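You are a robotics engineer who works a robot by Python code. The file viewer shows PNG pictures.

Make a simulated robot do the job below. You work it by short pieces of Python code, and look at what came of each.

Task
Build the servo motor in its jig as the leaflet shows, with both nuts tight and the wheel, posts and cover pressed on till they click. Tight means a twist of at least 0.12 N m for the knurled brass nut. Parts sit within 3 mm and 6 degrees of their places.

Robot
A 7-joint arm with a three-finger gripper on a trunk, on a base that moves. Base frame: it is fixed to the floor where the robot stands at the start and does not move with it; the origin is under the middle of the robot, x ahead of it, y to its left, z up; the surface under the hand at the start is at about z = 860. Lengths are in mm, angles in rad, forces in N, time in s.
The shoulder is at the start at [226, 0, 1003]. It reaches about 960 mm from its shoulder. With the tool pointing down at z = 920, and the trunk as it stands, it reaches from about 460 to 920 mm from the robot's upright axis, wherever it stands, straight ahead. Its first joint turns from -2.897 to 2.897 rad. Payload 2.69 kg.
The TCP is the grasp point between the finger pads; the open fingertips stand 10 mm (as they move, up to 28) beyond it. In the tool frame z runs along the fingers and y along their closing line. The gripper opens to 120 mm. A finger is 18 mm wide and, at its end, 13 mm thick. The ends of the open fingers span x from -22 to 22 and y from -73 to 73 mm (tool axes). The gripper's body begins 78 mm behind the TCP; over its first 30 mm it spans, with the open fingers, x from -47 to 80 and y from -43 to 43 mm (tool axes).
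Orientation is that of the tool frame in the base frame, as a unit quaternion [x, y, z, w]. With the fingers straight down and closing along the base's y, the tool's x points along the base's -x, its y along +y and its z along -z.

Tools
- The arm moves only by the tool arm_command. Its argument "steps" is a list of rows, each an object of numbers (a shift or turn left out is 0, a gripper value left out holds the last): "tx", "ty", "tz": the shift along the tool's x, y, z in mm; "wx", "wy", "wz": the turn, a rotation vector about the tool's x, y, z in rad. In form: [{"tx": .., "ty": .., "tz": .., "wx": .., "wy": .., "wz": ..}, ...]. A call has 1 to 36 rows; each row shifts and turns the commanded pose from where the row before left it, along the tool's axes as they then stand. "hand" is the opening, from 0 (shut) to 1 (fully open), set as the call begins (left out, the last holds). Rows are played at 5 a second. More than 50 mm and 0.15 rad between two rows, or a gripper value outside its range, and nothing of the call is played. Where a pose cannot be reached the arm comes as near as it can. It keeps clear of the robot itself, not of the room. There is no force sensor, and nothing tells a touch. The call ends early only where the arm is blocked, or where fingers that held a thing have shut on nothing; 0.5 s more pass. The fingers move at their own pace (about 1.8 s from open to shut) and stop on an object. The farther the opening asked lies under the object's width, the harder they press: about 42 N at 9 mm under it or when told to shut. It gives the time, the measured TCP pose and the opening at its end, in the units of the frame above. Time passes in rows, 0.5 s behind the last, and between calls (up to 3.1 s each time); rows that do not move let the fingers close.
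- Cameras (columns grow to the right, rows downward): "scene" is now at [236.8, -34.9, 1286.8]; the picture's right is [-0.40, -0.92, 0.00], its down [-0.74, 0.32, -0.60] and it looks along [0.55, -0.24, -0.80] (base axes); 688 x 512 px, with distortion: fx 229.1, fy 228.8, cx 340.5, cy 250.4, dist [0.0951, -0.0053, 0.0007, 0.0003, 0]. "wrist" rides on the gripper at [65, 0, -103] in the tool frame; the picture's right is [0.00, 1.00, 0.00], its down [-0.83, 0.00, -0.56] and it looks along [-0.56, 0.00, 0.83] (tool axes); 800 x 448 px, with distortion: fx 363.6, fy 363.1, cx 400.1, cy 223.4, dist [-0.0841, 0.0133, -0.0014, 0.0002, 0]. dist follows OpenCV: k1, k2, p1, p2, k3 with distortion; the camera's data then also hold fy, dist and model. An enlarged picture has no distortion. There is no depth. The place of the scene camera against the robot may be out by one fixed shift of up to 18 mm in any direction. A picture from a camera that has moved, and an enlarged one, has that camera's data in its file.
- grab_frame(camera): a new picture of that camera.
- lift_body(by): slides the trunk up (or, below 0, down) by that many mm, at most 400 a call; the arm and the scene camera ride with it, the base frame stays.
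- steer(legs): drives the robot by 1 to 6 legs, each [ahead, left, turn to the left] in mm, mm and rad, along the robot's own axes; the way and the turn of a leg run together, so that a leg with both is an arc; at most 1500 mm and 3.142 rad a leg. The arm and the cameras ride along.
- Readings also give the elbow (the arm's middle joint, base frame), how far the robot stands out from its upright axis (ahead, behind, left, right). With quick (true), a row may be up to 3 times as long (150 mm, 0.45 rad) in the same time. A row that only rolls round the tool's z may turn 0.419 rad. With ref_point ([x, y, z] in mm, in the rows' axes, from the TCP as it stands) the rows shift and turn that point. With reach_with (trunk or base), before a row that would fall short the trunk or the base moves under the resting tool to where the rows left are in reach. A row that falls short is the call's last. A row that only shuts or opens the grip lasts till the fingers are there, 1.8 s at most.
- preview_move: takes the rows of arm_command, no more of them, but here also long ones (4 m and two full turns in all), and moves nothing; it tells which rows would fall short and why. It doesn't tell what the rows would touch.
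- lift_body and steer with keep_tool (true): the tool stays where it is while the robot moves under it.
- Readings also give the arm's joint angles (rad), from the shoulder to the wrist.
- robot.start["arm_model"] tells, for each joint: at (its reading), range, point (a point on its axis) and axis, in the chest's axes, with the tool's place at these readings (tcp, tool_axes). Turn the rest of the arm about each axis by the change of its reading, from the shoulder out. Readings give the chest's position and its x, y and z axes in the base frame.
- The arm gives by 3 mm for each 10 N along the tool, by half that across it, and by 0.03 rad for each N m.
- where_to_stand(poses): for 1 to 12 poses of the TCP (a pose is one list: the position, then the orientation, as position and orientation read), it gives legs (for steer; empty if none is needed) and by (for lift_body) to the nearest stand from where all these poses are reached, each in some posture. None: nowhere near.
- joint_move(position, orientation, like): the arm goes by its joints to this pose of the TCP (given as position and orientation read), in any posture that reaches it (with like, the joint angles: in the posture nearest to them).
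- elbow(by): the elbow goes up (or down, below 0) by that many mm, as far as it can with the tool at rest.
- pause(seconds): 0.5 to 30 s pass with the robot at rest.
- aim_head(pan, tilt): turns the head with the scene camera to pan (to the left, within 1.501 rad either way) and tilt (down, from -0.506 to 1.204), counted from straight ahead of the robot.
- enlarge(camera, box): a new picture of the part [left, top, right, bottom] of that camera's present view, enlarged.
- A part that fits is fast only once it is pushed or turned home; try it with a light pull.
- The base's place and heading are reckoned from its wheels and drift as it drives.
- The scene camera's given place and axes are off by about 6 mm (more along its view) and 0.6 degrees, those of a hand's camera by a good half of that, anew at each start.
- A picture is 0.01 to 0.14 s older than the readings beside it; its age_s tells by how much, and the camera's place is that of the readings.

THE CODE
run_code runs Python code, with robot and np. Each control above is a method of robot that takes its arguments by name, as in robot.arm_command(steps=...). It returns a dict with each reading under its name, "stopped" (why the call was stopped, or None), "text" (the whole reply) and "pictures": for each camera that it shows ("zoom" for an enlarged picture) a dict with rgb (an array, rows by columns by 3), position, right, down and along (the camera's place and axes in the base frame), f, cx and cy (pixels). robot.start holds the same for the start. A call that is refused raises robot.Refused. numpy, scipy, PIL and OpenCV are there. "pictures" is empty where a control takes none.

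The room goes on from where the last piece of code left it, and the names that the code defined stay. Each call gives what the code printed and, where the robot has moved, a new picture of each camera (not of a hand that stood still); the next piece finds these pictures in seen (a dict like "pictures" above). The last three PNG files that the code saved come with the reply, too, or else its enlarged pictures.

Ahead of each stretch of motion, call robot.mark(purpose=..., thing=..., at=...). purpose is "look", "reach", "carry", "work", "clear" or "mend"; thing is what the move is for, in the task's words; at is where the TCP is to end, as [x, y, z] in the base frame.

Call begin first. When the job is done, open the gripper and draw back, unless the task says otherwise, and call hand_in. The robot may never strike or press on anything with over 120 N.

Request:
begin()

```text
The code runs in /workdir/runs/start0.
clock: 0.0
position: [562.9, 109.9, 1119.9]
orientation: [0.0, 1.0, 0.0, 0.0]
grip_width: 120.2
joint angles: [0.773, 2.049, -0.923, 1.81, -0.89, 1.993, -1.789]
elbow: [468.8, -197.7, 1187.7]
trunk travel left (down, up): [-580.0, 33.0]
robot x, y, heading: [-0.1, 1.1, -0.002]
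stands out: [610.0, 306.0, 306.0, 306.0]
chest position: [125.6, 0.5, 1004.4]
chest axes: [[1.0, 0.0, 0.0], [0.0, 1.0, 0.0], [0.0, 0.0, 1.0]]
head pan, tilt: [-0.408, 0.93]
at 0 s; pictures: scene, wrist
```

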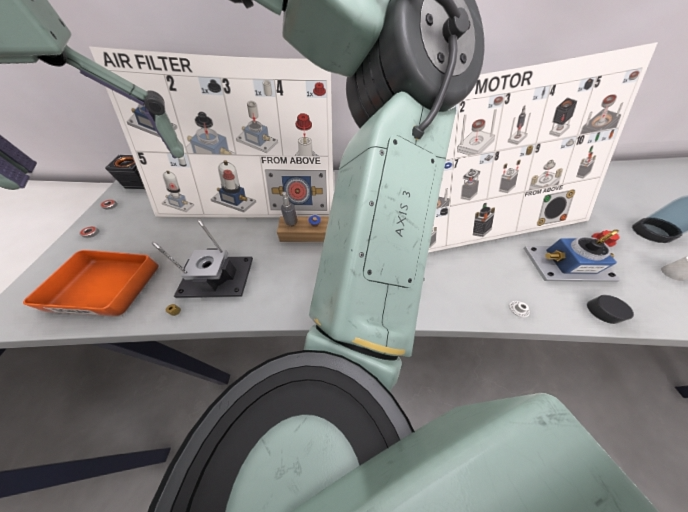

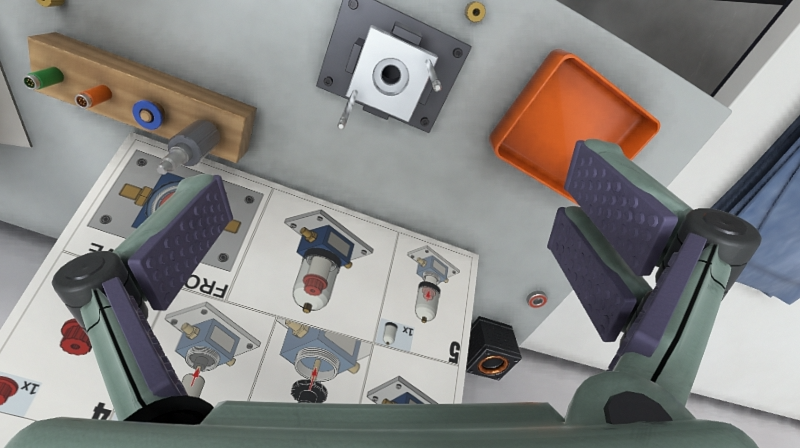

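```python
import json
print({k:v for k,v in robot.start.items() if k not in('pictures',)})
for k,p in robot.start['pictures'].items():
    print(k,{a:b for a,b in p.items() if a!='rgb'})
r=robot.enlarge(camera='scene',box=[430,40,670,250])
print(r['text'])
print({a:b for a,b in r['pictures']['zoom'].items() if a!='rgb'}, r['pictures']['zoom']['rgb'].shape)
```

```text
{'stopped': None, 'text': 'clock: 0.0\nposition: [562.9, 109.9, 1119.9]\norientation: [0.0, 1.0, 0.0, 0.0]\ngrip_width: 120.2\njoint angles: [0.773, 2.049, -0.923, 1.81, -0.89, 1.993, -1.789]\nelbow: [468.8, -197.7, 1187.7]\ntrunk travel left (down, up): [-580.0, 33.0]\nrobot x, y, heading: [-0.1, 1.1, -0.002]\nstands out: [610.0, 306.0, 306.0, 306.0]\nchest position: [125.6, 0.5, 1004.4]\nchest axes: [[1.0, 0.0, 0.0], [0.0, 1.0, 0.0], [0.0, 0.0, 1.0]]\nhead pan, tilt: [-0.408, 0.93]', 'clock': 0.0, 'position': [562.9, 109.9, 1119.9], 'orientation': [0.0, 1.0, 0.0, 0.0], 'grip_width': 120.2, 'joint angles': [0.773, 2.049, -0.923, 1.81, -0.89, 1.993, -1.789], 'elbow': [468.8, -197.7, 1187.7], 'trunk travel left (down, up)': [-580.0, 33.0], 'robot x, y, heading': [-0.1, 1.1, -0.002], 'stands out': [610.0, 306.0, 306.0, 306.0], 'chest position': [125.6, 0.5, 1004.4], 'chest axes': [[1.0, 0.0, 0.0], [0.0, 1.0, 0.0], [0.0, 0.0, 1.0]], 'head pan, tilt': [-0.408, 0.93], 'arm_model': {'at': [0.77318, 2.04919, -0.92345, 1.8106, -0.89012, 1.99299, -1.78896], 'range': [[-2.86234, 2.86234], [-1.15192, 2.16421], [-2.56563, 2.56563], [0.03491, 2.56563], [-2.86234, 2.86234], [-2.00713, 2.00713], [-3.00197, 3.00197]], 'point': [[100.0, 0.0, 100.0], [100.0, 0.0, 0.0], [168.6, -67.0, 49.7], [341.4, -196.2, 184.6], [388.9, -108.5, 252.2], [437.2, 109.4, 352.7], [437.3, 109.4, 282.7]], 'axis': [[0.0, 0.0, -1.0], [-0.6985, -0.7157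, 0.0], [0.6353, -0.6201, 0.4603], [-0.6839, -0.1751, 0.7082], [0.1974, 0.8902, 0.4107], [-0.9762, 0.2167, -0.0005], [0.0007, 0.0008, -1.0]], 'slides': [False, False, False, False, False, False, False], 'tcp': [437.4, 109.6, 117.3], 'tool_axes': [[-1.0, 0.0003, -0.0007], [0.0003, 1.0, 0.0008], [0.0007, 0.0008, -1.0]]}}
scene {'position': array([ 236.8,  -34.9, 1286.8]), 'right': array([-0.3972, -0.9177,  0.    ]), 'down': array([-0.7362,  0.3186, -0.597 ]), 'along': array([ 0.5479, -0.2371, -0.8022]), 'f': 229.1, 'cx': 340.5, 'cy': 250.4, 'fy': 228.8, 'dist': array([ 0.0951, -0.0053,  0.0007,  0.0003,  0.    ]), 'model': 'radial', 'age_s': 0.119}
wrist {'position': array([ 499.4,  109. , 1222.4]), 'right': array([-0.0047,  1.    ,  0.002 ]), 'down': array([0.8311, 0.0029, 0.5561]), 'along': array([ 0.5561,  0.0042, -0.8311]), 'f': 363.6, 'cx': 400.1, 'cy': 223.4, 'fy': 363.1, 'dist': array([-0.0841,  0.0133, -0.0014,  0.0002,  0.    ]), 'model': 'radial', 'age_s': 0.108}
2.61 times; it has an f, cx and cy of its own
{'position': array([ 236.8,  -34.9, 1286.8]), 'right': array([-0.3972, -0.9177,  0.    ]), 'down': array([-0.7362,  0.3186, -0.597 ]), 'along': array([ 0.5479, -0.2371, -0.8022]), 'f': 597.9, 'cx': -141.8, 'cy': 510.7, 'age_s': 0.119} (510, 688, 3)
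at 0 s; pictures: 002_zoom.png
```

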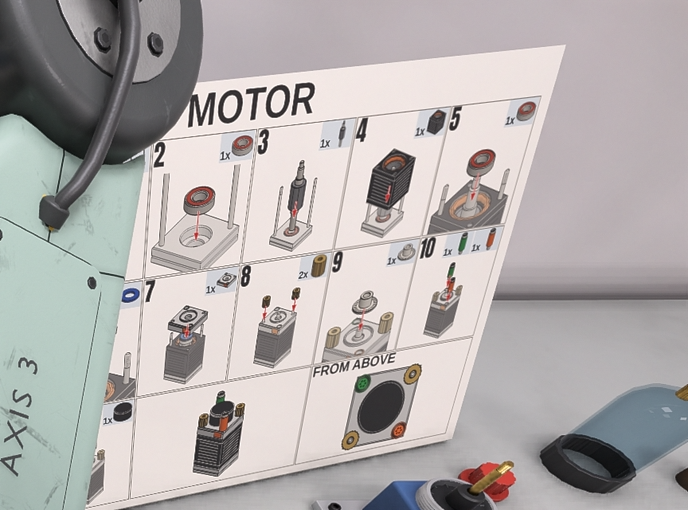

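```python
from PIL import Image
import cv2
def zoom(cam,box):
    r=robot.enlarge(camera=cam,box=[int(b) for b in box])
    return r['pictures']['zoom']
def save(img,name,s=1):
    if s!=1: img=cv2.resize(np.ascontiguousarray(img),None,fx=s,fy=s,interpolation=cv2.INTER_CUBIC)
    Image.fromarray(np.asarray(img).astype(np.uint8)).save(name)
a=zoom('scene',[448,78,562,163]); save(a['rgb'],'a.png',1.8)
a=zoom('scene',[535,60,649,145]); save(a['rgb'],'b.png',1.8)
a=zoom('scene',[430,135,544,220]); save(a['rgb'],'c.png',1.8)
```

```text
at 0 s; pictures: a.png, b.png, c.png
```

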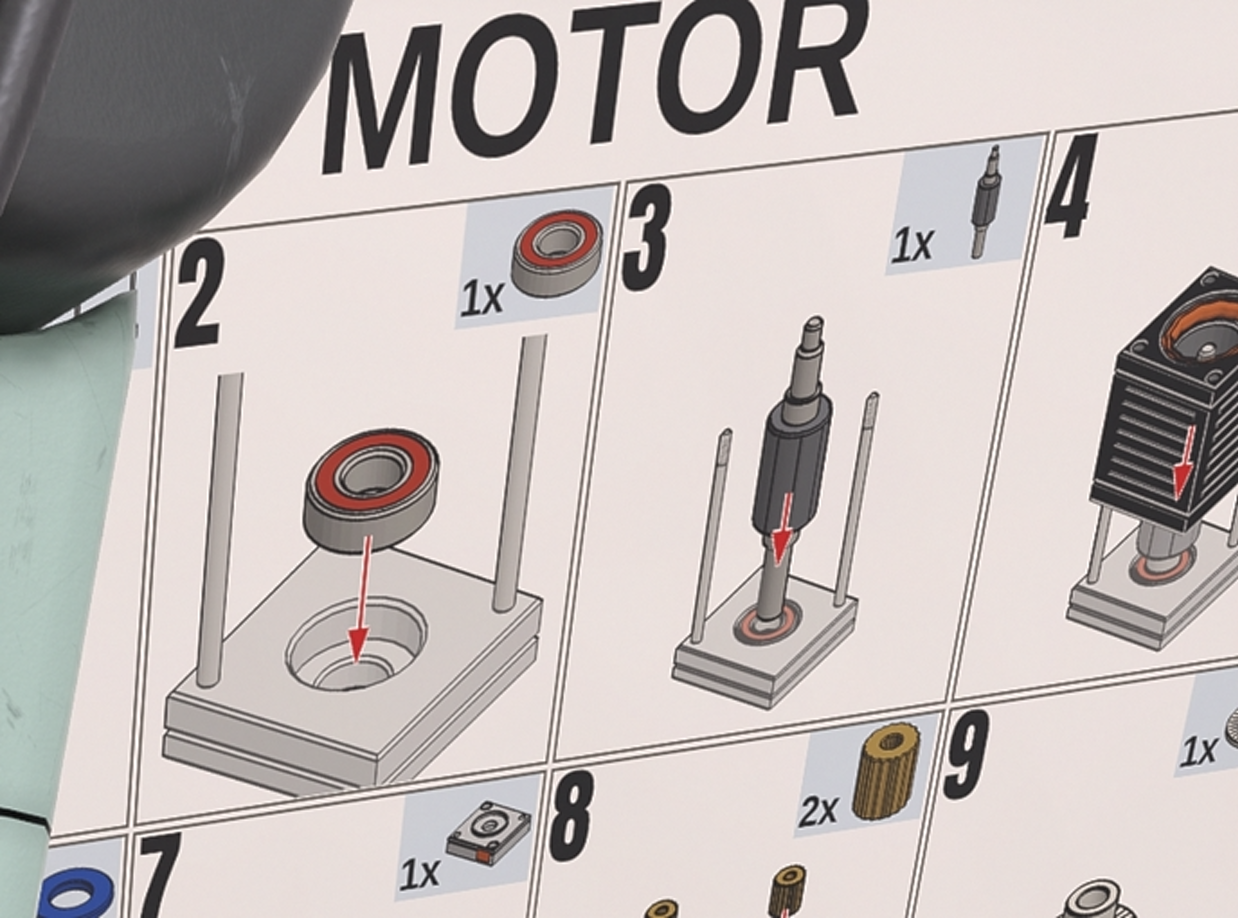

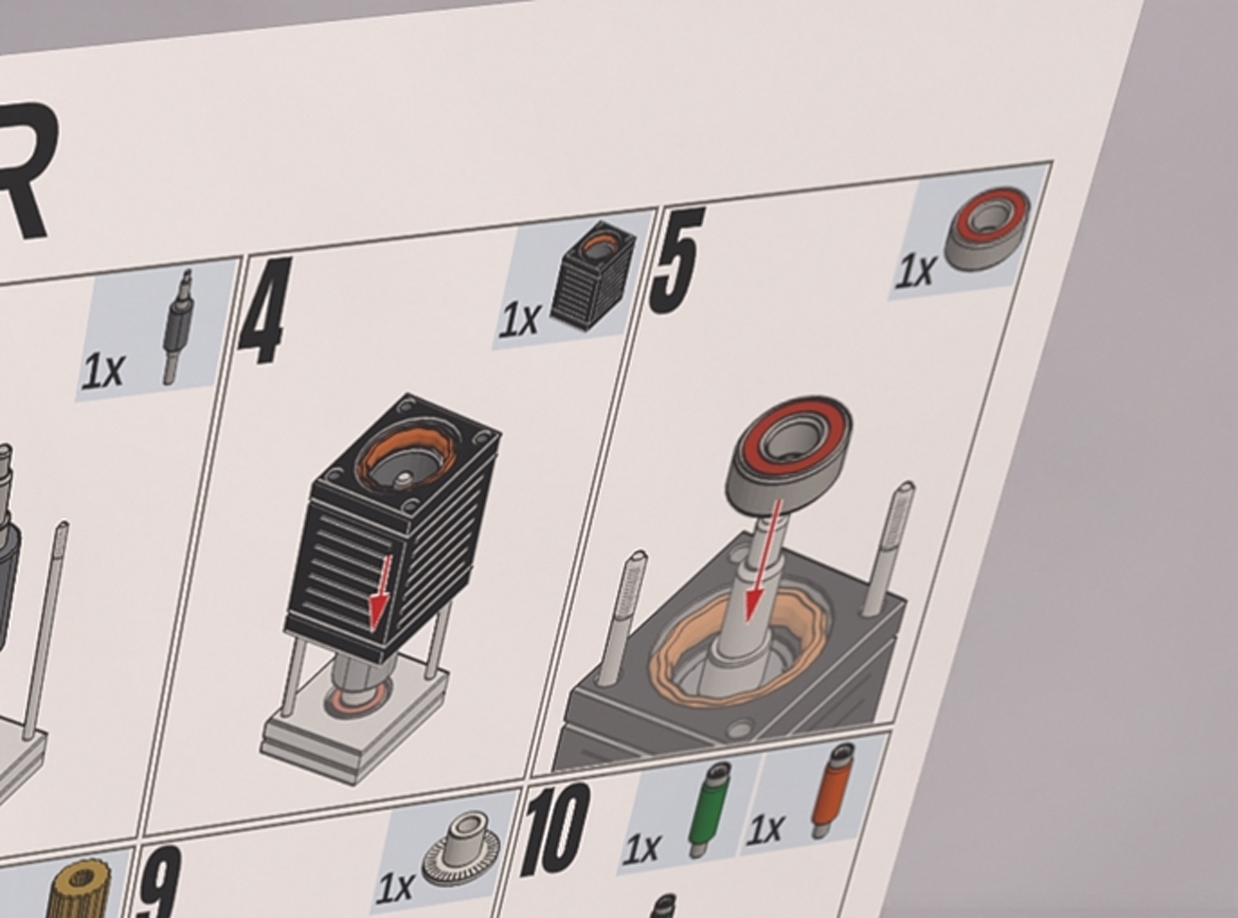

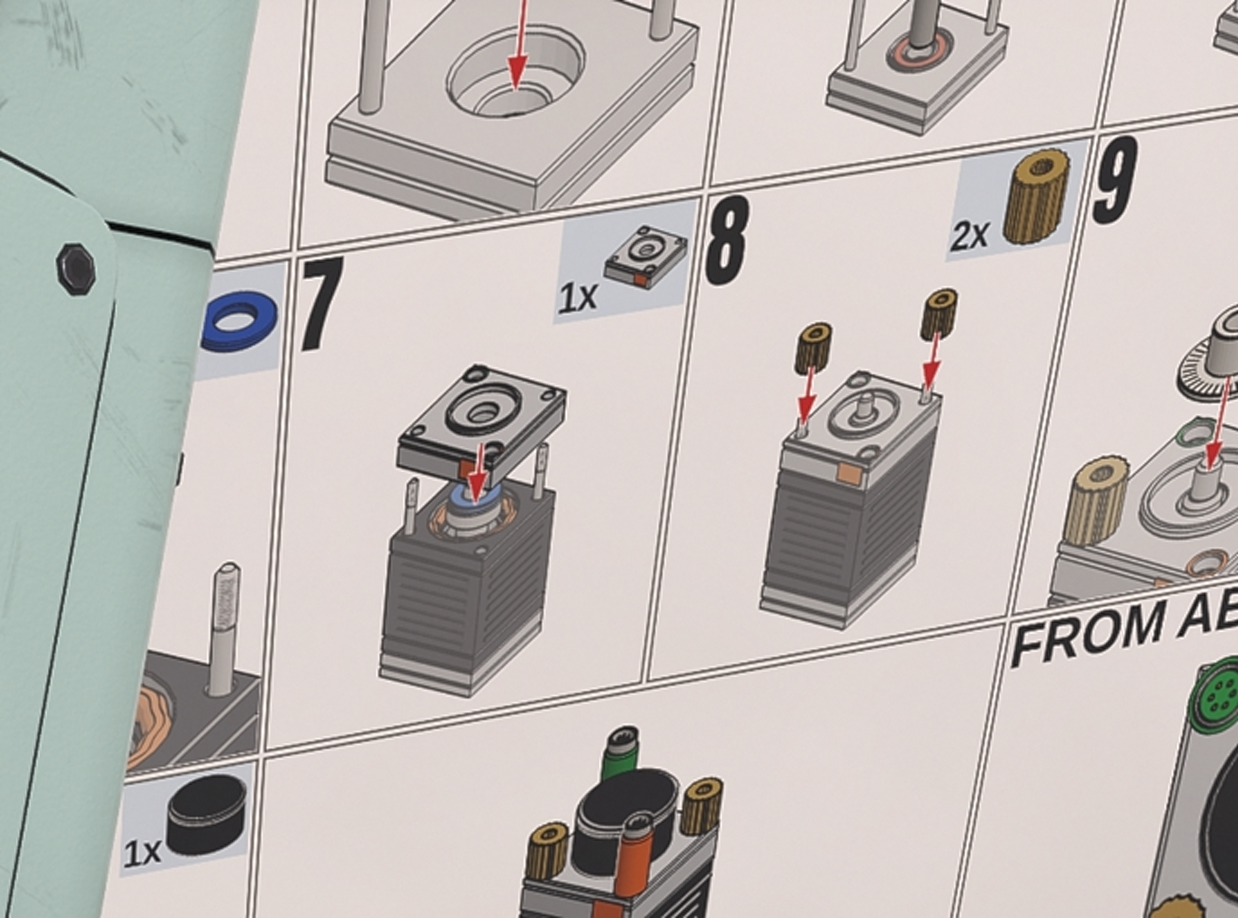

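```python
a=zoom('scene',[515,120,629,205]); save(a['rgb'],'a.png',1.8)
a=zoom('scene',[490,165,604,250]); save(a['rgb'],'b.png',1.8)
a=zoom('scene',[415,170,529,255]); save(a['rgb'],'c.png',1.8)
```

```text
at 0 s; pictures: a.png, b.png, c.png
```

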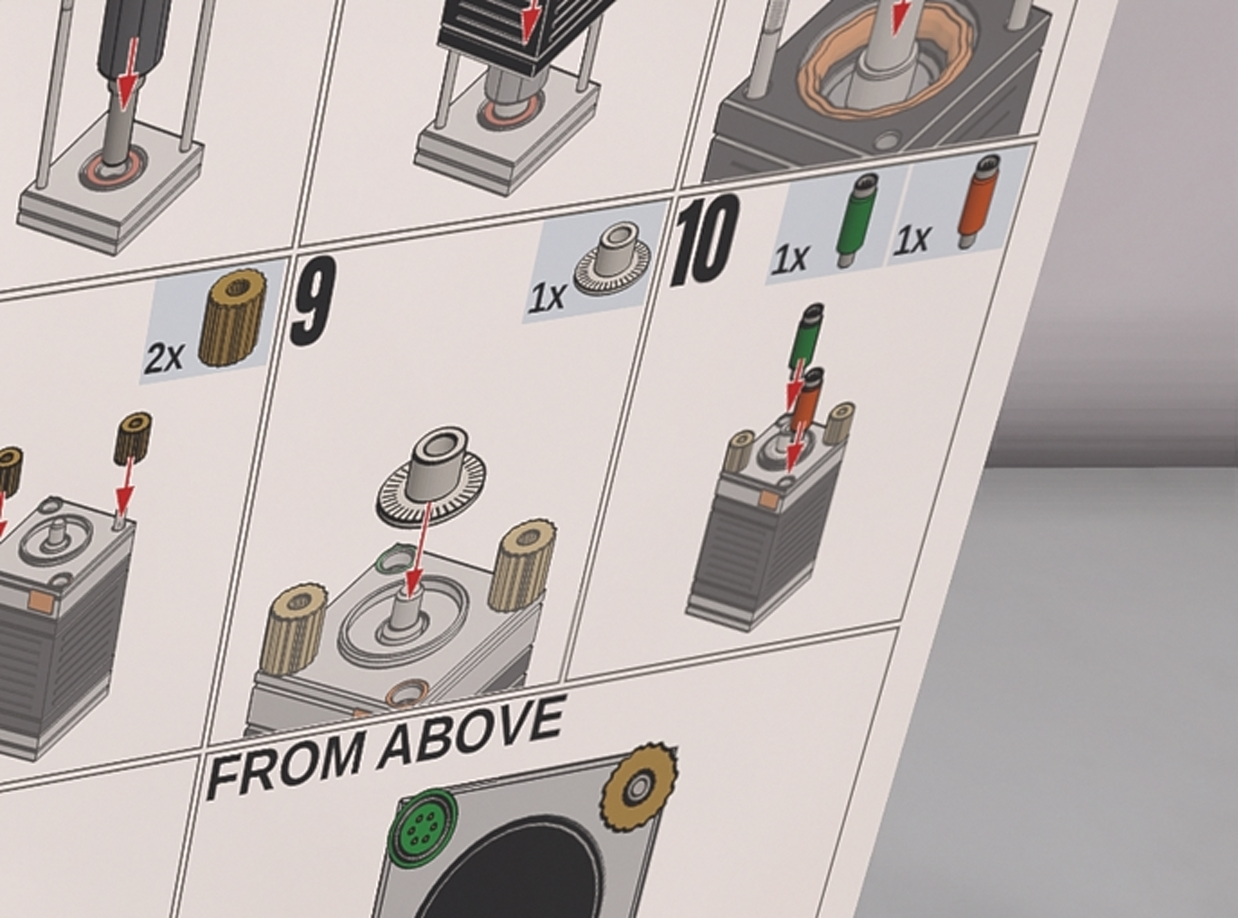

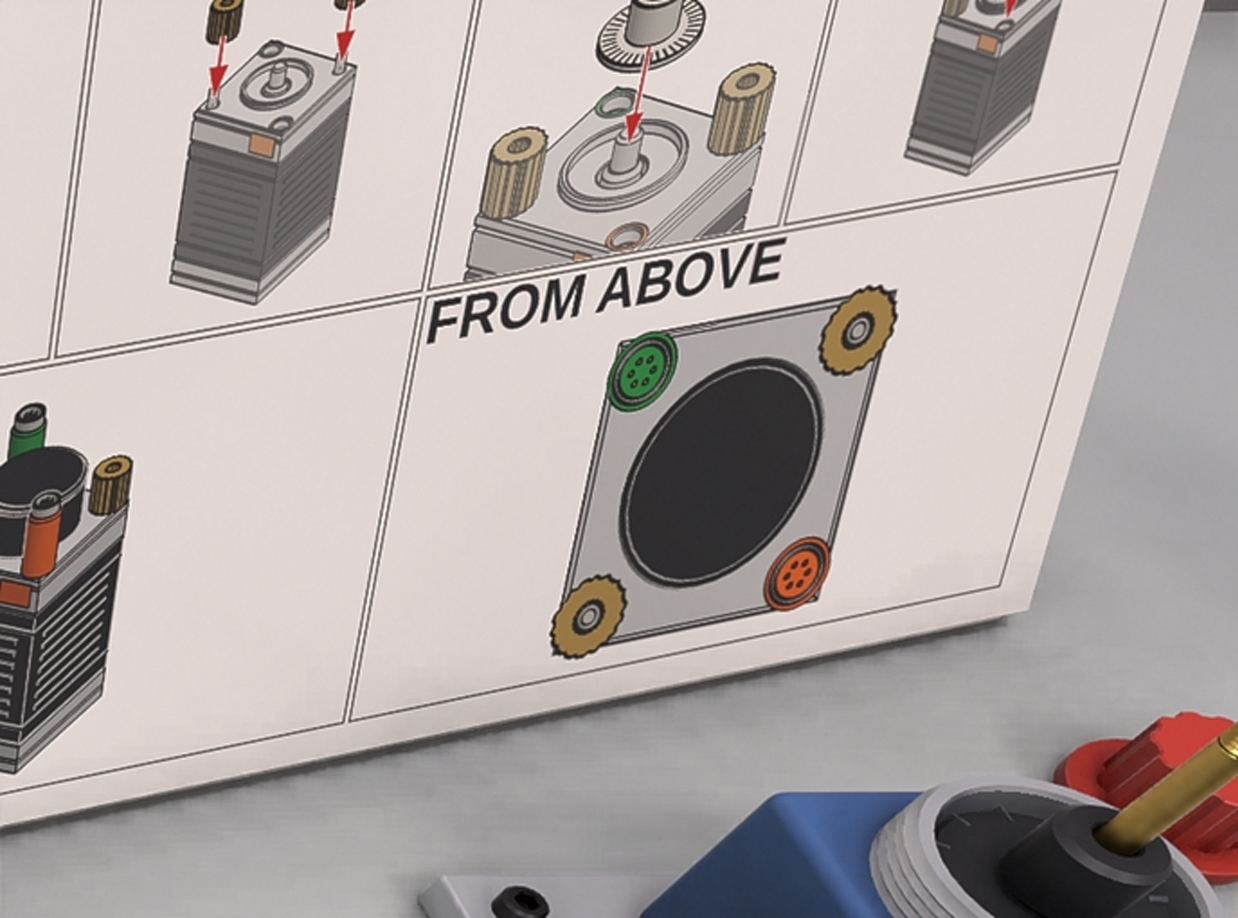

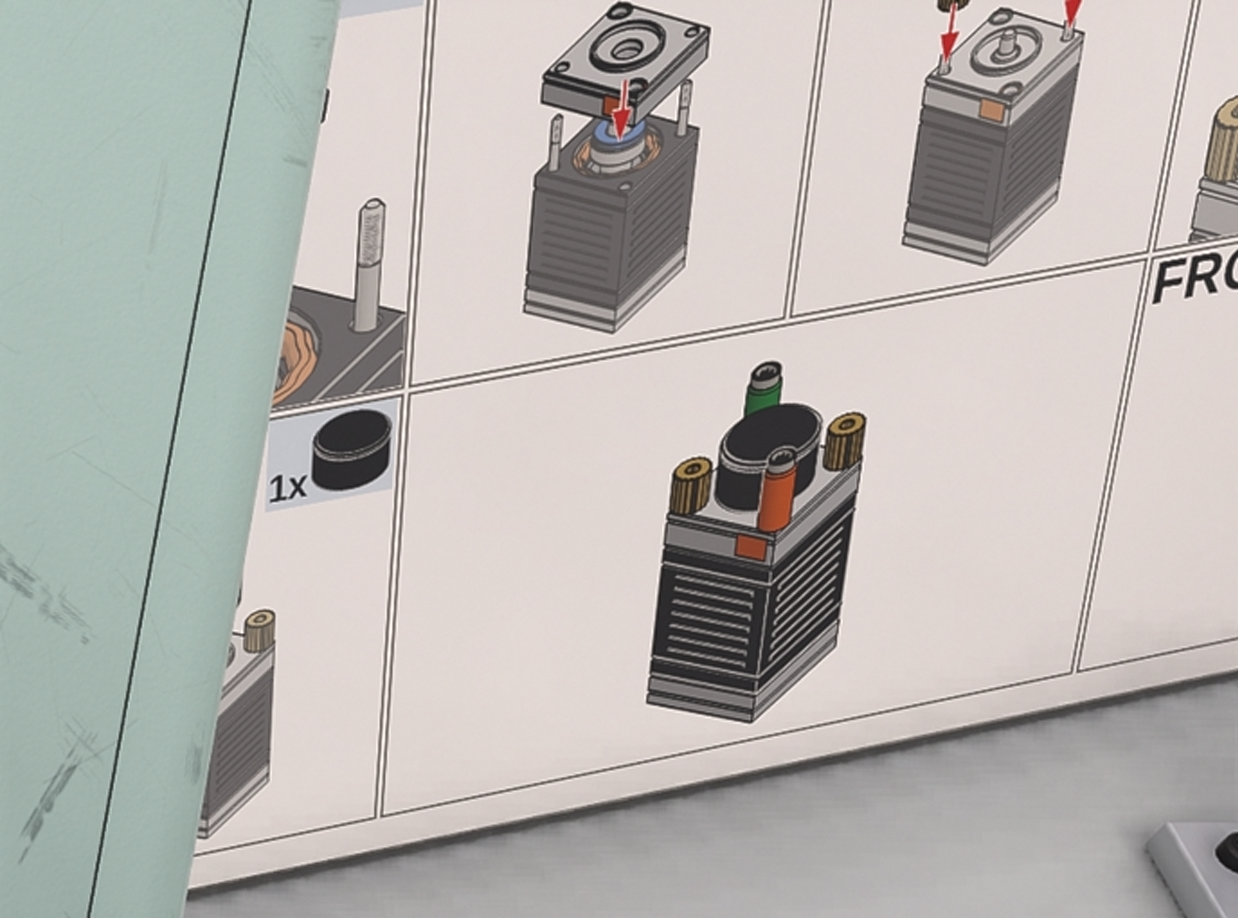

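```python
a=zoom('scene',[140,210,290,325]); save(a['rgb'],'a.png',1.8)
a=zoom('scene',[60,140,200,245]); save(a['rgb'],'b.png',1.8)
a=zoom('scene',[490,200,688,347]); save(a['rgb'],'c.png',1.8)
```

```text
at 0 s; pictures: a.png, b.png, c.png
```

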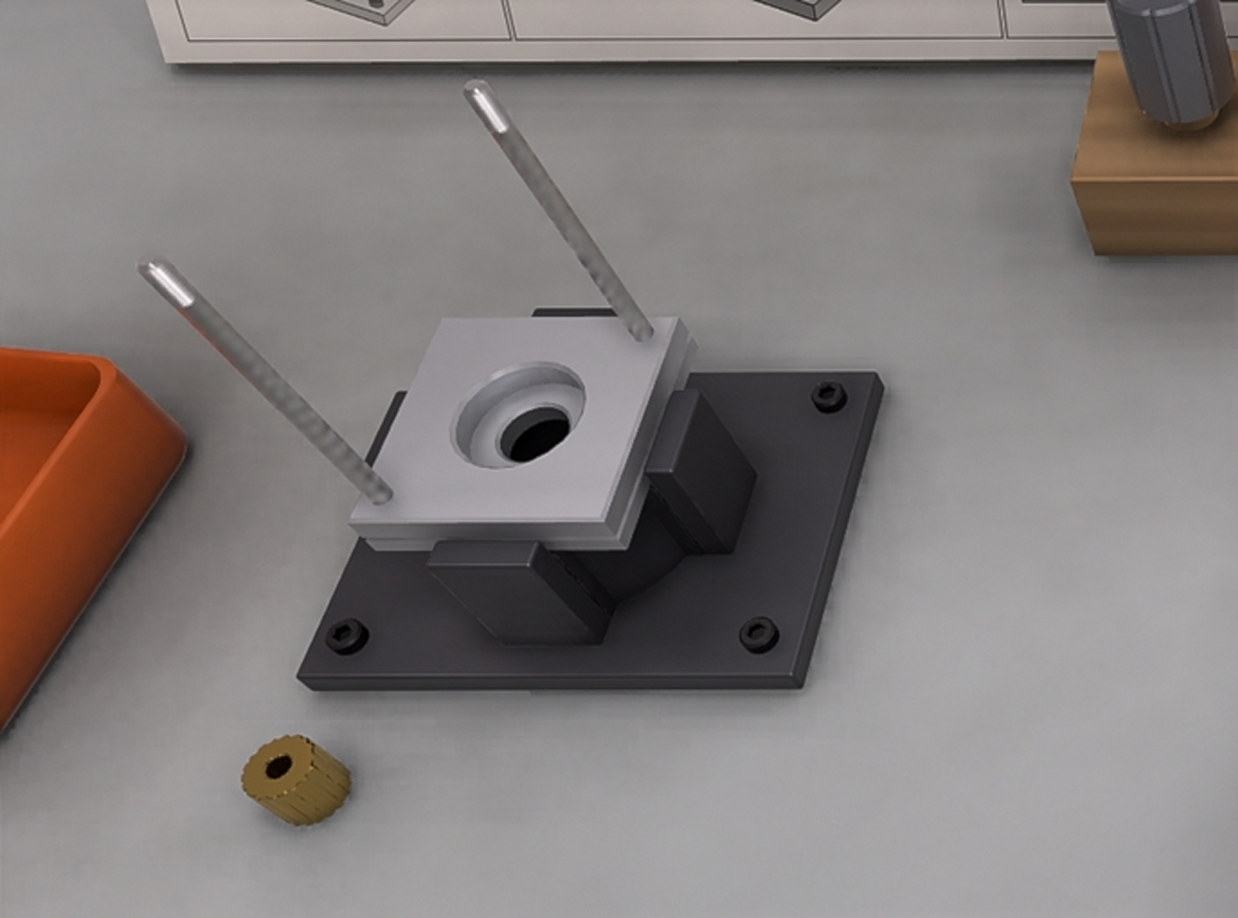

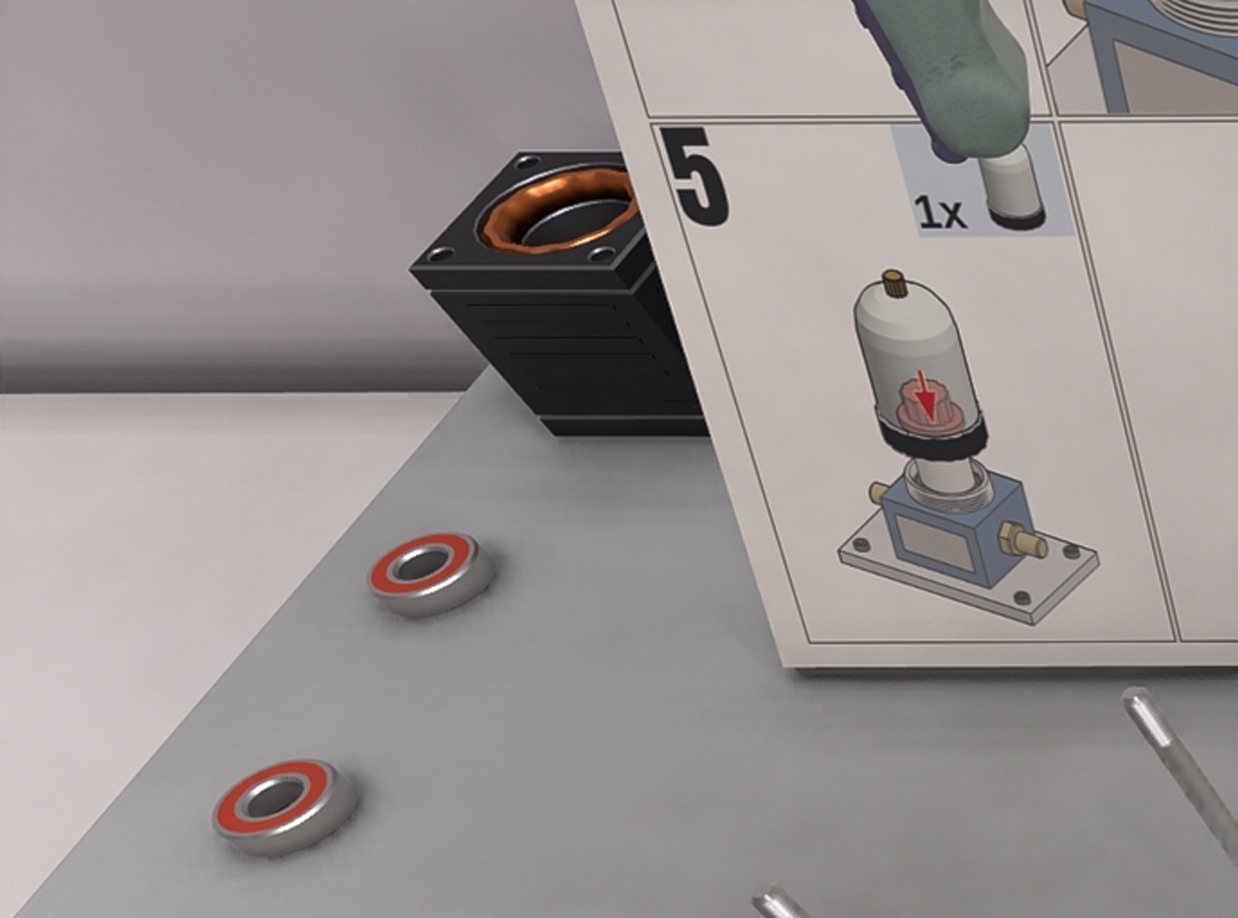

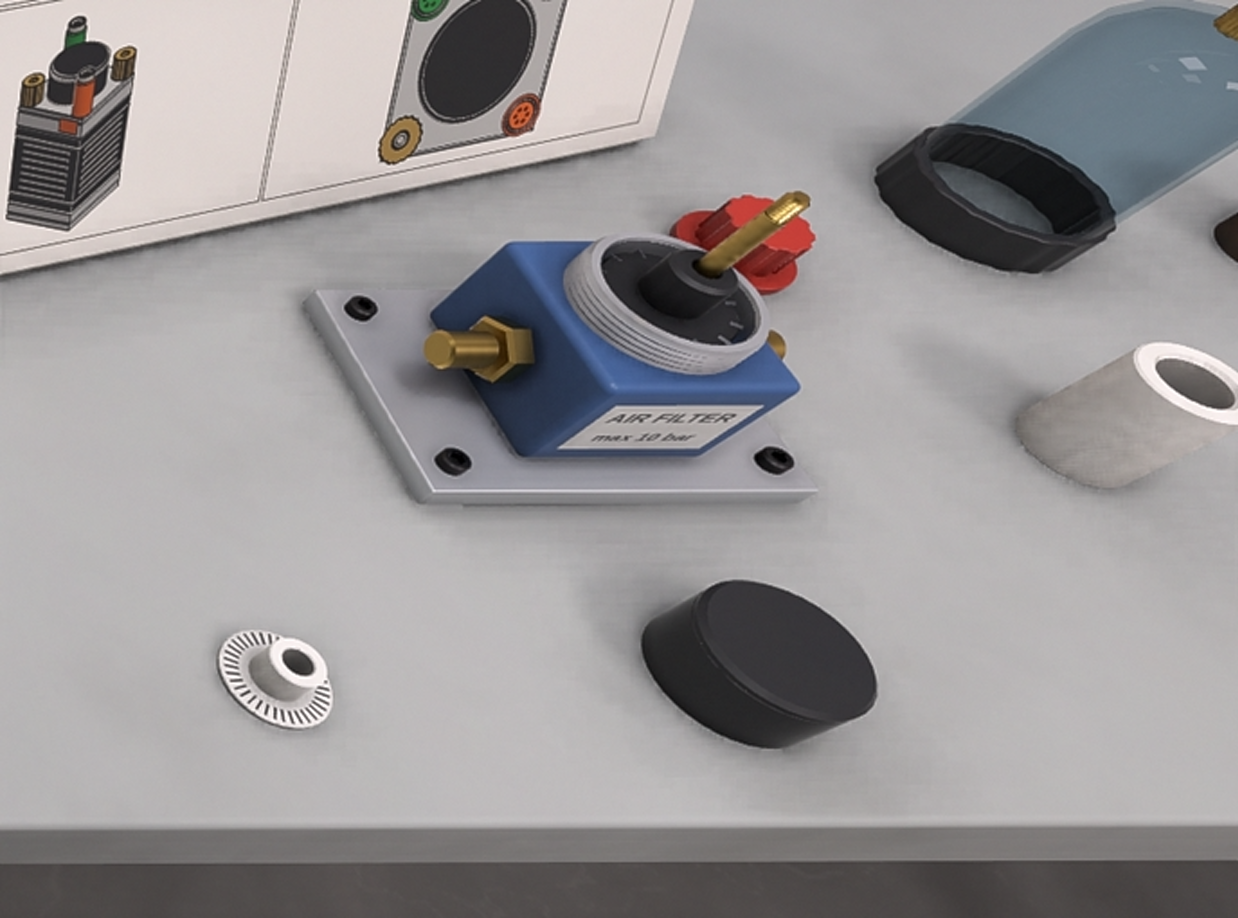

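```python
W0j=zoom('wrist',[300,0,540,134]); save(W0j['rgb'],'a.png',1.5)
W0r=zoom('wrist',[0,0,320,179]); save(W0r['rgb'],'b.png',1.5)
W0s=zoom('wrist',[420,270,640,393]); save(W0s['rgb'],'c.png',1.5)
for z in (W0j,W0r,W0s): print({a:b for a,b in z.items() if a!='rgb'},z['rgb'].shape)
```

```text
{'position': array([ 499.4,  109. , 1222.4]), 'right': array([-0.0047,  1.    ,  0.002 ]), 'down': array([0.8311, 0.0029, 0.5561]), 'along': array([ 0.5561,  0.0042, -0.8311]), 'f': 1136.7, 'cx': 334.1, 'cy': 728.9, 'age_s': 0.108} (448, 800, 3)
{'position': array([ 499.4,  109. , 1222.4]), 'right': array([-0.0047,  1.    ,  0.002 ]), 'down': array([0.8311, 0.0029, 0.5561]), 'along': array([ 0.5561,  0.0042, -0.8311]), 'f': 783.4, 'cx': 973.3, 'cy': 542.9, 'age_s': 0.108} (448, 800, 3)
{'position': array([ 499.4,  109. , 1222.4]), 'right': array([-0.0047,  1.    ,  0.002 ]), 'down': array([0.8311, 0.0029, 0.5561]), 'along': array([ 0.5561,  0.0042, -0.8311]), 'f': 1220.6, 'cx': -59.9, 'cy': -157.1, 'age_s': 0.108} (448, 800, 3)
at 0 s; pictures: a.png, b.png, c.png
```

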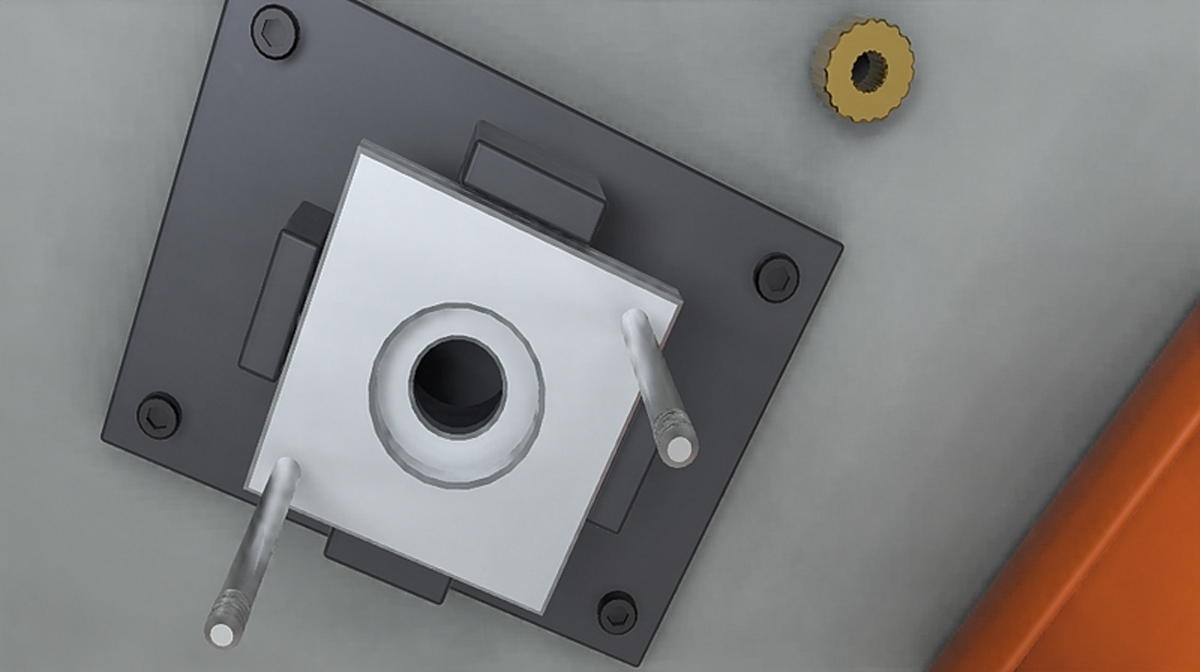

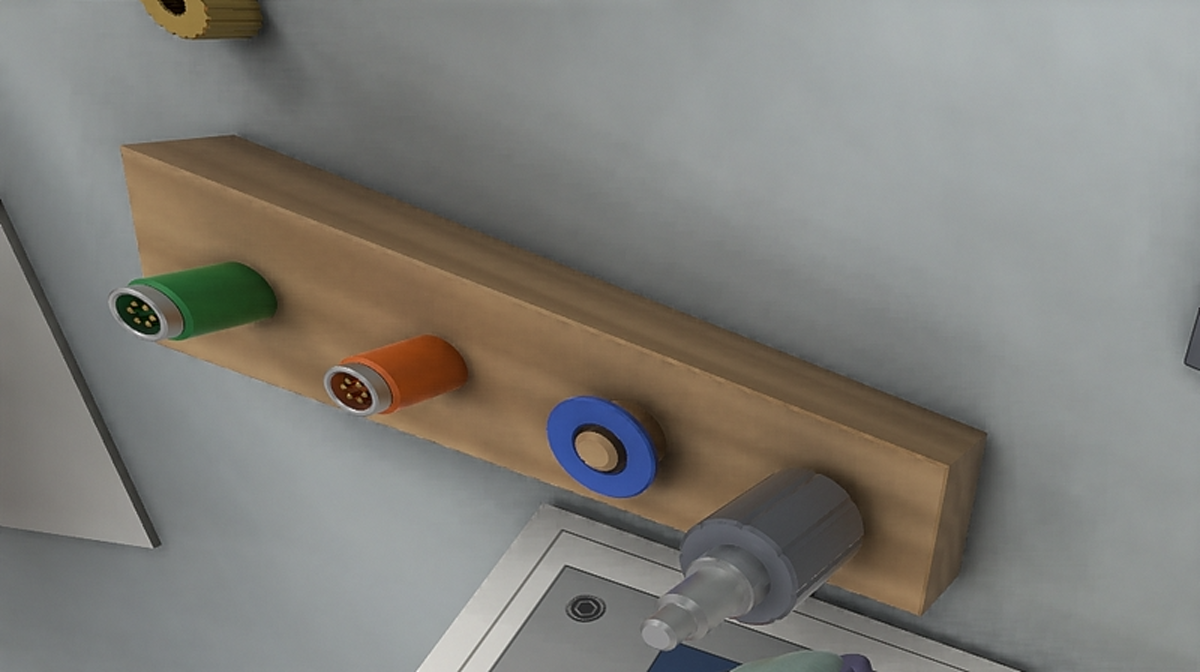

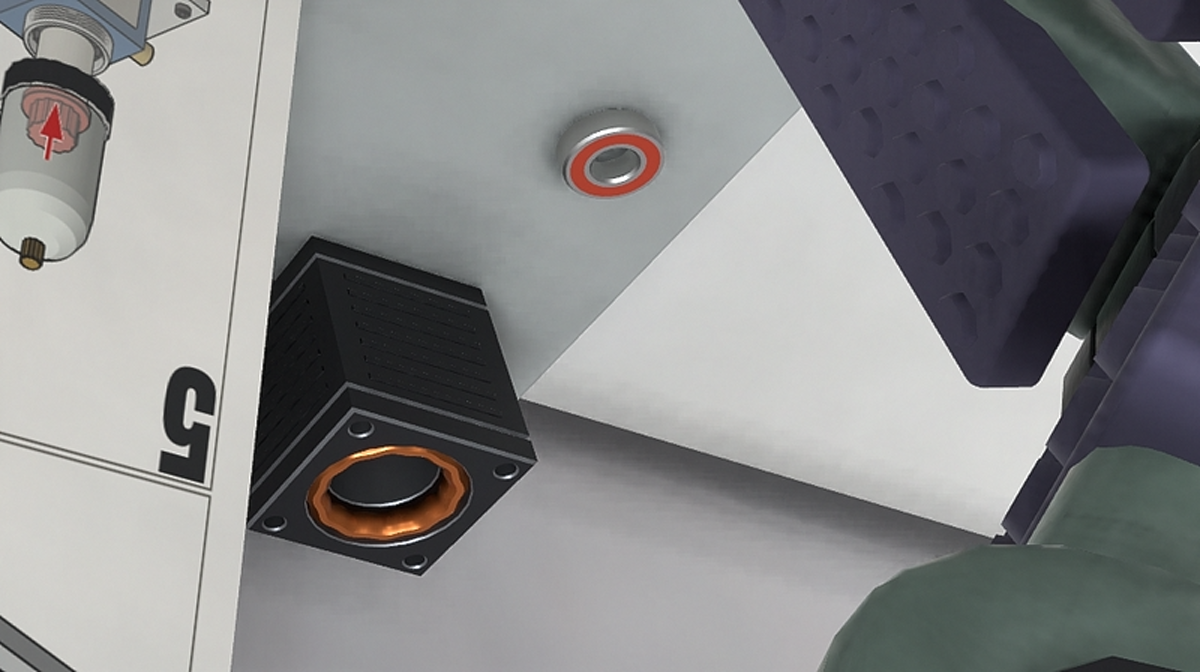

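```python
from scipy.spatial.transform import Rotation as Rot
from scipy.optimize import least_squares
np.set_printoptions(precision=2,suppress=True,linewidth=160)
def camR(p):
    R=np.array([p['right'],p['down'],p['along']]).T
    u,s,vt=np.linalg.svd(R); return u@vt
def ray(p,u,v,s=1):
    # s: display scale
    u=(u+0.5)/s-0.5; v=(v+0.5)/s-0.5
    K=np.array([[p['f'],0,p['cx']],[0,p.get('fy',p['f']),p['cy']],[0,0,1]])
    if 'dist' in p:
        xy=cv2.undistortPointsIter(np.array([[[u,v]]],float),K,np.array(p['dist']),None,None,(3,100,1e-9))[0,0]
    else: xy=[(u-p['cx'])/K[0,0],(v-p['cy'])/K[1,1]]
    d=camR(p)@np.array([xy[0],xy[1],1]); return np.array(p['position'],float),d/np.linalg.norm(d)
def onz(p,u,v,z,s=1):
    o,d=ray(p,u,v,s); return o+d*(z-o[2])/d[2]
def proj(p,P,s=1):
    P=np.atleast_2d(np.array(P,float)); c=(P-p['position'])@camR(p)
    K=np.array([[p['f'],0,p['cx']],[0,p.get('fy',p['f']),p['cy']],[0,0,1]])
    uv,_=cv2.projectPoints(c,np.zeros(3),np.zeros(3),K,np.array(p.get('dist',np.zeros(5))))
    return (uv[:,0]+0.5)*s-0.5
def tri(*rays):
    A=np.zeros((3,3));b=np.zeros(3)
    for o,d in rays:
        M=np.eye(3)-np.outer(d,d);A+=M;b+=M@o
    P=np.linalg.solve(A,b)
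    return P,[round(float(np.linalg.norm(np.cross(P-o,d))),2) for o,d in rays]
S0=robot.start['pictures']['scene'];W0=robot.start['pictures']['wrist']
S0j=zoom('scene',[140,210,290,325]); S0s=zoom('scene',[60,140,200,245]); S0w=zoom('scene',[490,200,688,347])
for n,a,b in [('rodNL top',(150,264),(679,449)),('rodFR top',(475,86),(221,635)),('flange NL',(350,523),(683,303)),('flange NR',(604,523),(359,150)),('flange FR',(679,317),(245,486)),('flange FL',(442,318),(542,613)),('plate NL',(297,677),(843,247)),('plate FR',(877,373),(102,439)),('nut',(279,766),(869,70))]:
    print(n,tri(ray(S0j,*a,1.8),ray(W0j,*b,1.5)))
print('bearing',tri(ray(S0s,424,563,1.8),ray(W0s,614,166,1.5)))
print('stator NL',tri(ray(S0s,440,255,1.8),ray(W0s,506,470,1.5)))
print('stator NR',tri(ray(S0s,601,255,1.8),ray(W0s,361,428,1.5)))
print('stator FL',tri(ray(S0s,527,162,1.8),ray(W0s,415,562,1.5)))
print('bearing2',onz(S0s,275,797,869,1.8),'bearing1',onz(S0s,424,563,869,1.8))
print('wheel',onz(S0w,275,678,862,1.8),'cover',onz(S0w,790,650,885,1.8))
for n,uv in dict(tabNL=(0,342),tabNR=(688,338),leafL=(157,217),leafR=(330,217),leaf2R=(588,222),leaf2L=(430,253),trayNL=(38,312),trayNR=(122,316),trayFR=(158,266)).items(): print(n,onz(S0,*uv,860))
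print('leaf top-left', tri(ray(S0,90,47),ray(S0,90,47)) if 0 else '')
a=zoom('scene',[250,160,400,272]); save(a['rgb'],'a.png',1.5)
save(S0['rgb'],'b.png',2)
```

```text
rodNL top (array([ 549.29,  130.52, 1008.5 ]), [0.61, 0.61])
rodFR top (array([ 574.01,   71.51, 1007.35]), [2.55, 2.55])
flange NL (array([546.98, 138.83, 920.01]), [0.64, 0.64])
flange NR (array([525.74,  86.51, 917.27]), [0.96, 0.96])
flange FR (array([577.58,  63.53, 918.95]), [2.42, 2.42])
flange FL (array([598.04, 115.83, 922.33]), [1.69, 1.69])
plate NL (array([544.14, 172.83, 874.76]), [0.02, 0.02])
plate FR (array([581.11,  28.84, 870.23]), [2.6, 2.6])
nut (array([515.68, 172.86, 882.59]), [0.24, 0.24])
bearing (array([841.32, 287.68, 894.3 ]), [1.75, 1.75])
stator NL (array([890.59, 253.66, 948.73]), [3.14, 3.14])
stator NR (array([883.48, 218.33, 942.77]), [3.68, 3.68])
stator FL (array([936.62, 239.29, 944.68]), [4.06, 4.06])
bearing2 [794.38 332.48 869.  ] bearing1 [881.19 306.84 869.  ]
wheel [ 271.34 -411.37  862.  ] cover [ 217.04 -533.51  885.  ]
tabNL [577.47 412.28 860.  ]
tabNR [ 144.83 -605.    860.  ]
leafL [801.66 211.96 860.  ]
leafR [ 638.61 -179.05  860.  ]
leaf2R [ 375.58 -722.98  860.  ]
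leaf2L [ 440.88 -344.66  860.  ]
trayNL [615.75 379.07 860.  ]
trayNR [549.58 258.38 860.  ]
trayFR [643.53 207.77 860.  ]
leaf top-left
at 0 s; pictures: a.png, b.png
```

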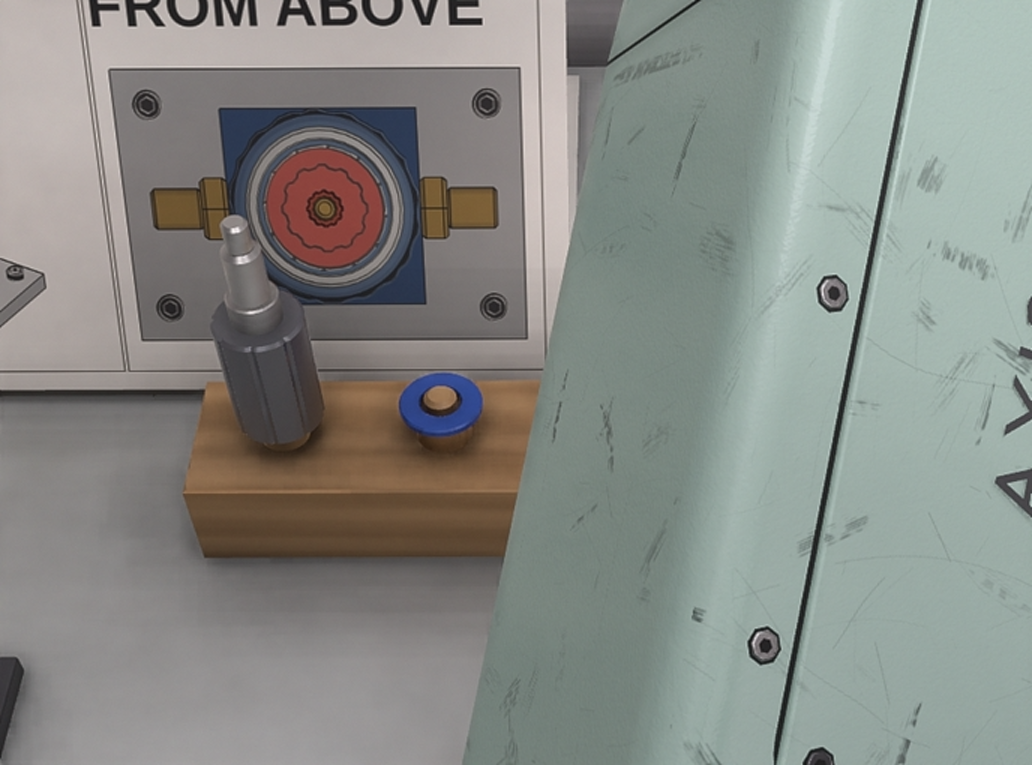

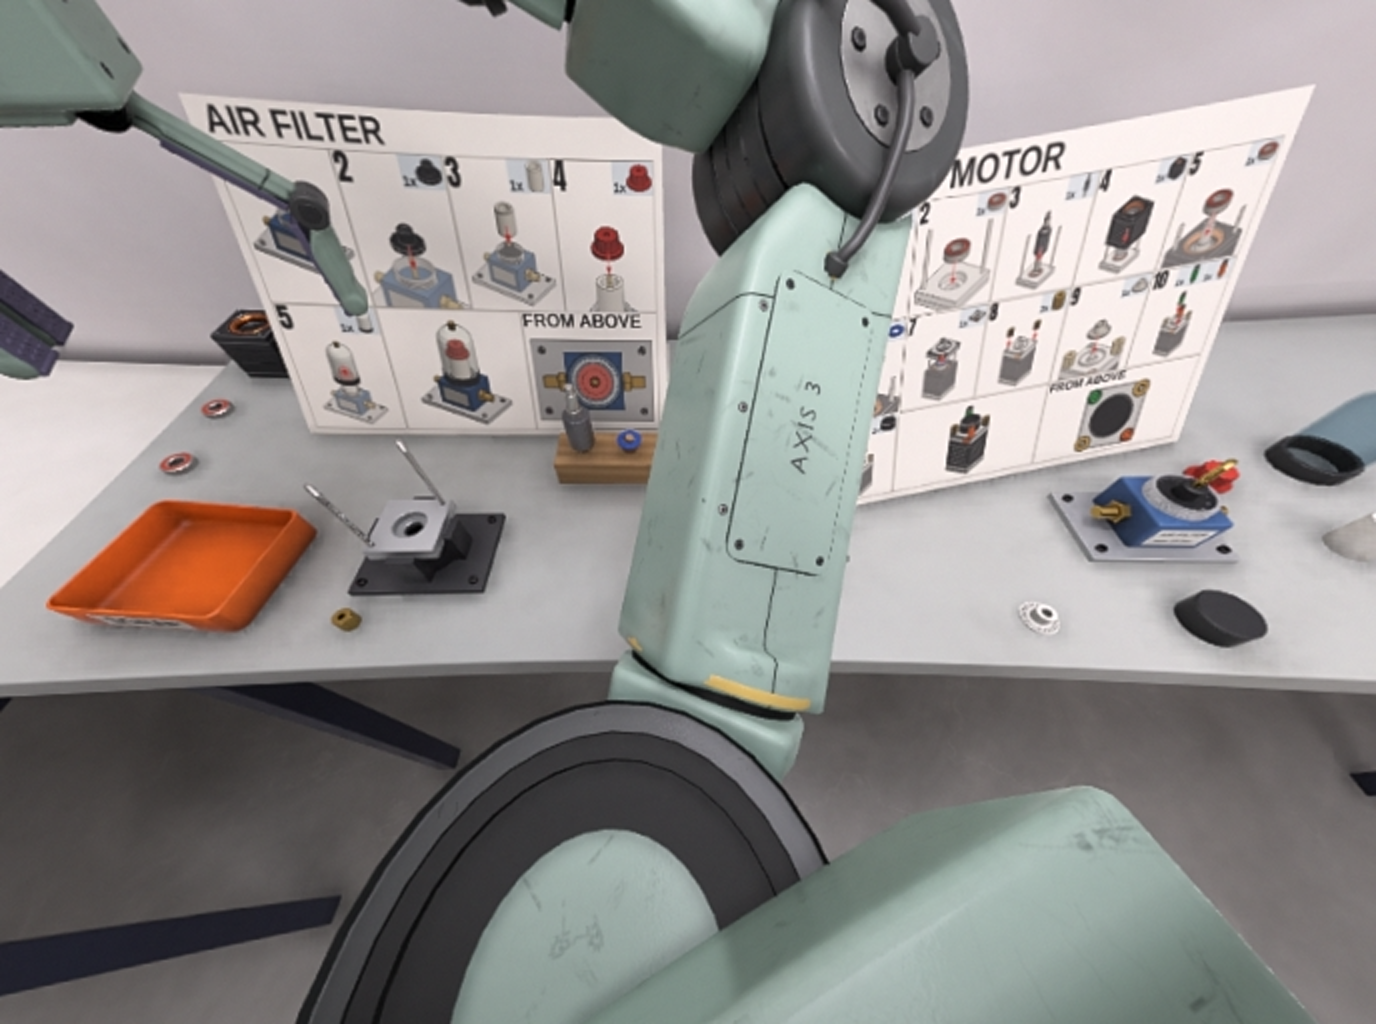

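```python
a=zoom('wrist',[520,0,800,157]); save(a['rgb'],'a.png',1)
a=zoom('scene',[0,230,260,425]); save(a['rgb'],'b.png',1.3)
TH=-0.408
U=np.array([np.cos(TH),np.sin(TH),0]);V=np.array([-np.sin(TH),np.cos(TH),0])
def uv(P): P=np.array(P,float); return np.array([P@U,P@V,P[2]])
def xy(u,v,z): return U*u+V*v+np.array([0,0,z])
def Rdown(yaw): return Rot.from_euler('z',yaw)*Rot.from_quat([0,1,0,0])
def qd(yaw): return Rdown(yaw).as_quat().round(5).tolist()
print('table corner NL',uv(onz(W0,730,110,860)),'FL',uv(onz(W0s,520,399,860,1.5)),'near edge',uv(onz(W0,560,0,860)))
print('leaf bottom L',uv(onz(W0,478,255,860)),'R',uv(onz(W0,134,136,860)))
print('bearing1',uv(onz(W0s,614,166,868,1.5)),onz(W0s,614,166,868,1.5))
print('stator bottom NR,NL',uv(onz(W0s,312,236,860,1.5)),uv(onz(W0s,483,289,860,1.5)))
for z in (915,920,925,930): print(z,[uv(onz(W0s,*q,z,1.5)) for q in [(353,409),(537,460),(420,575),(249,528)]])
for z in (1100,1130,1160,1190): print(z,uv(onz(S0,90,47,z)),uv(onz(S0,657,43,z)))
print('leaf bottom scene',uv(onz(S0,157,217,860)),uv(onz(S0,588,222,860)))
for q in [(230,380),(168,452),(100,345),(0,480)]: print('foot',uv(onz(S0,*q,20)))
poses=[[562,101,1090]+qd(TH),[562,101,935]+qd(TH),[794,332,890]+qd(0),[881,307,890]+qd(0),[935,250,935]+qd(TH),[935,250,1000]+qd(TH),[271,-411,900]+qd(-1.2),[217,-533,900]+qd(-1.2)]
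print(robot.where_to_stand(poses=poses)['text'])
print(robot.where_to_stand(poses=poses[:6])['text'])
```

```text
table corner NL [365.4 658.5 860. ] FL [778.35 664.54 860.  ] near edge [364.44 430.12 860.  ]
leaf bottom L [641.81 507.1  860.  ] R [648.15  87.96 860.  ]
bearing1 [676.11 623.08 868.  ] [867.83 303.67 868.  ]
stator bottom NR,NL [740.35 567.58 860.  ] [739.92 625.5  860.  ]
915 [array([744.35, 570.76, 915.  ]), array([743.21, 627.97, 915.  ]), array([801.39, 627.8 , 915.  ]), array([801.26, 571.55, 915.  ])]
920 [array([738.99, 566.33, 920.  ]), array([737.87, 622.6 , 920.  ]), array([795.11, 622.43, 920.  ]), array([794.98, 567.1 , 920.  ])]
925 [array([733.64, 561.9 , 925.  ]), array([732.54, 617.24, 925.  ]), array([788.83, 617.07, 925.  ]), array([788.7 , 562.65, 925.  ])]
930 [array([728.28, 557.46, 930.  ]), array([727.2 , 611.87, 930.  ]), array([782.55, 611.71, 930.  ]), array([782.42, 558.21, 930.  ])]
1100 [ 919.53  602.93 1100.  ] [ 904.49 -590.64 1100.  ]
1130 [ 808.98  516.04 1130.  ] [ 796.36 -485.84 1130.  ]
1160 [ 698.44  429.16 1160.  ] [ 688.23 -381.04 1160.  ]
1190 [ 587.9   342.27 1190.  ] [ 580.1  -276.24 1190.  ]
leaf bottom scene [651.75 512.64 860.  ] [ 631.61 -514.61  860.  ]
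foot [415.37 580.69  20.  ]
foot [186.83 739.77  20.  ]
foot [ 595.09 1244.41   20.  ]
foot [ 155.23 1275.51   20.  ]
legs: [[150.0, 0.0, 0.0], [0.0, 0.0, 0.524]]
by: 0.0
legs: [[225.0, 300.0, 0.0]]
by: 0.0
at 0 s; pictures: scene, wrist, a.png, b.png
```

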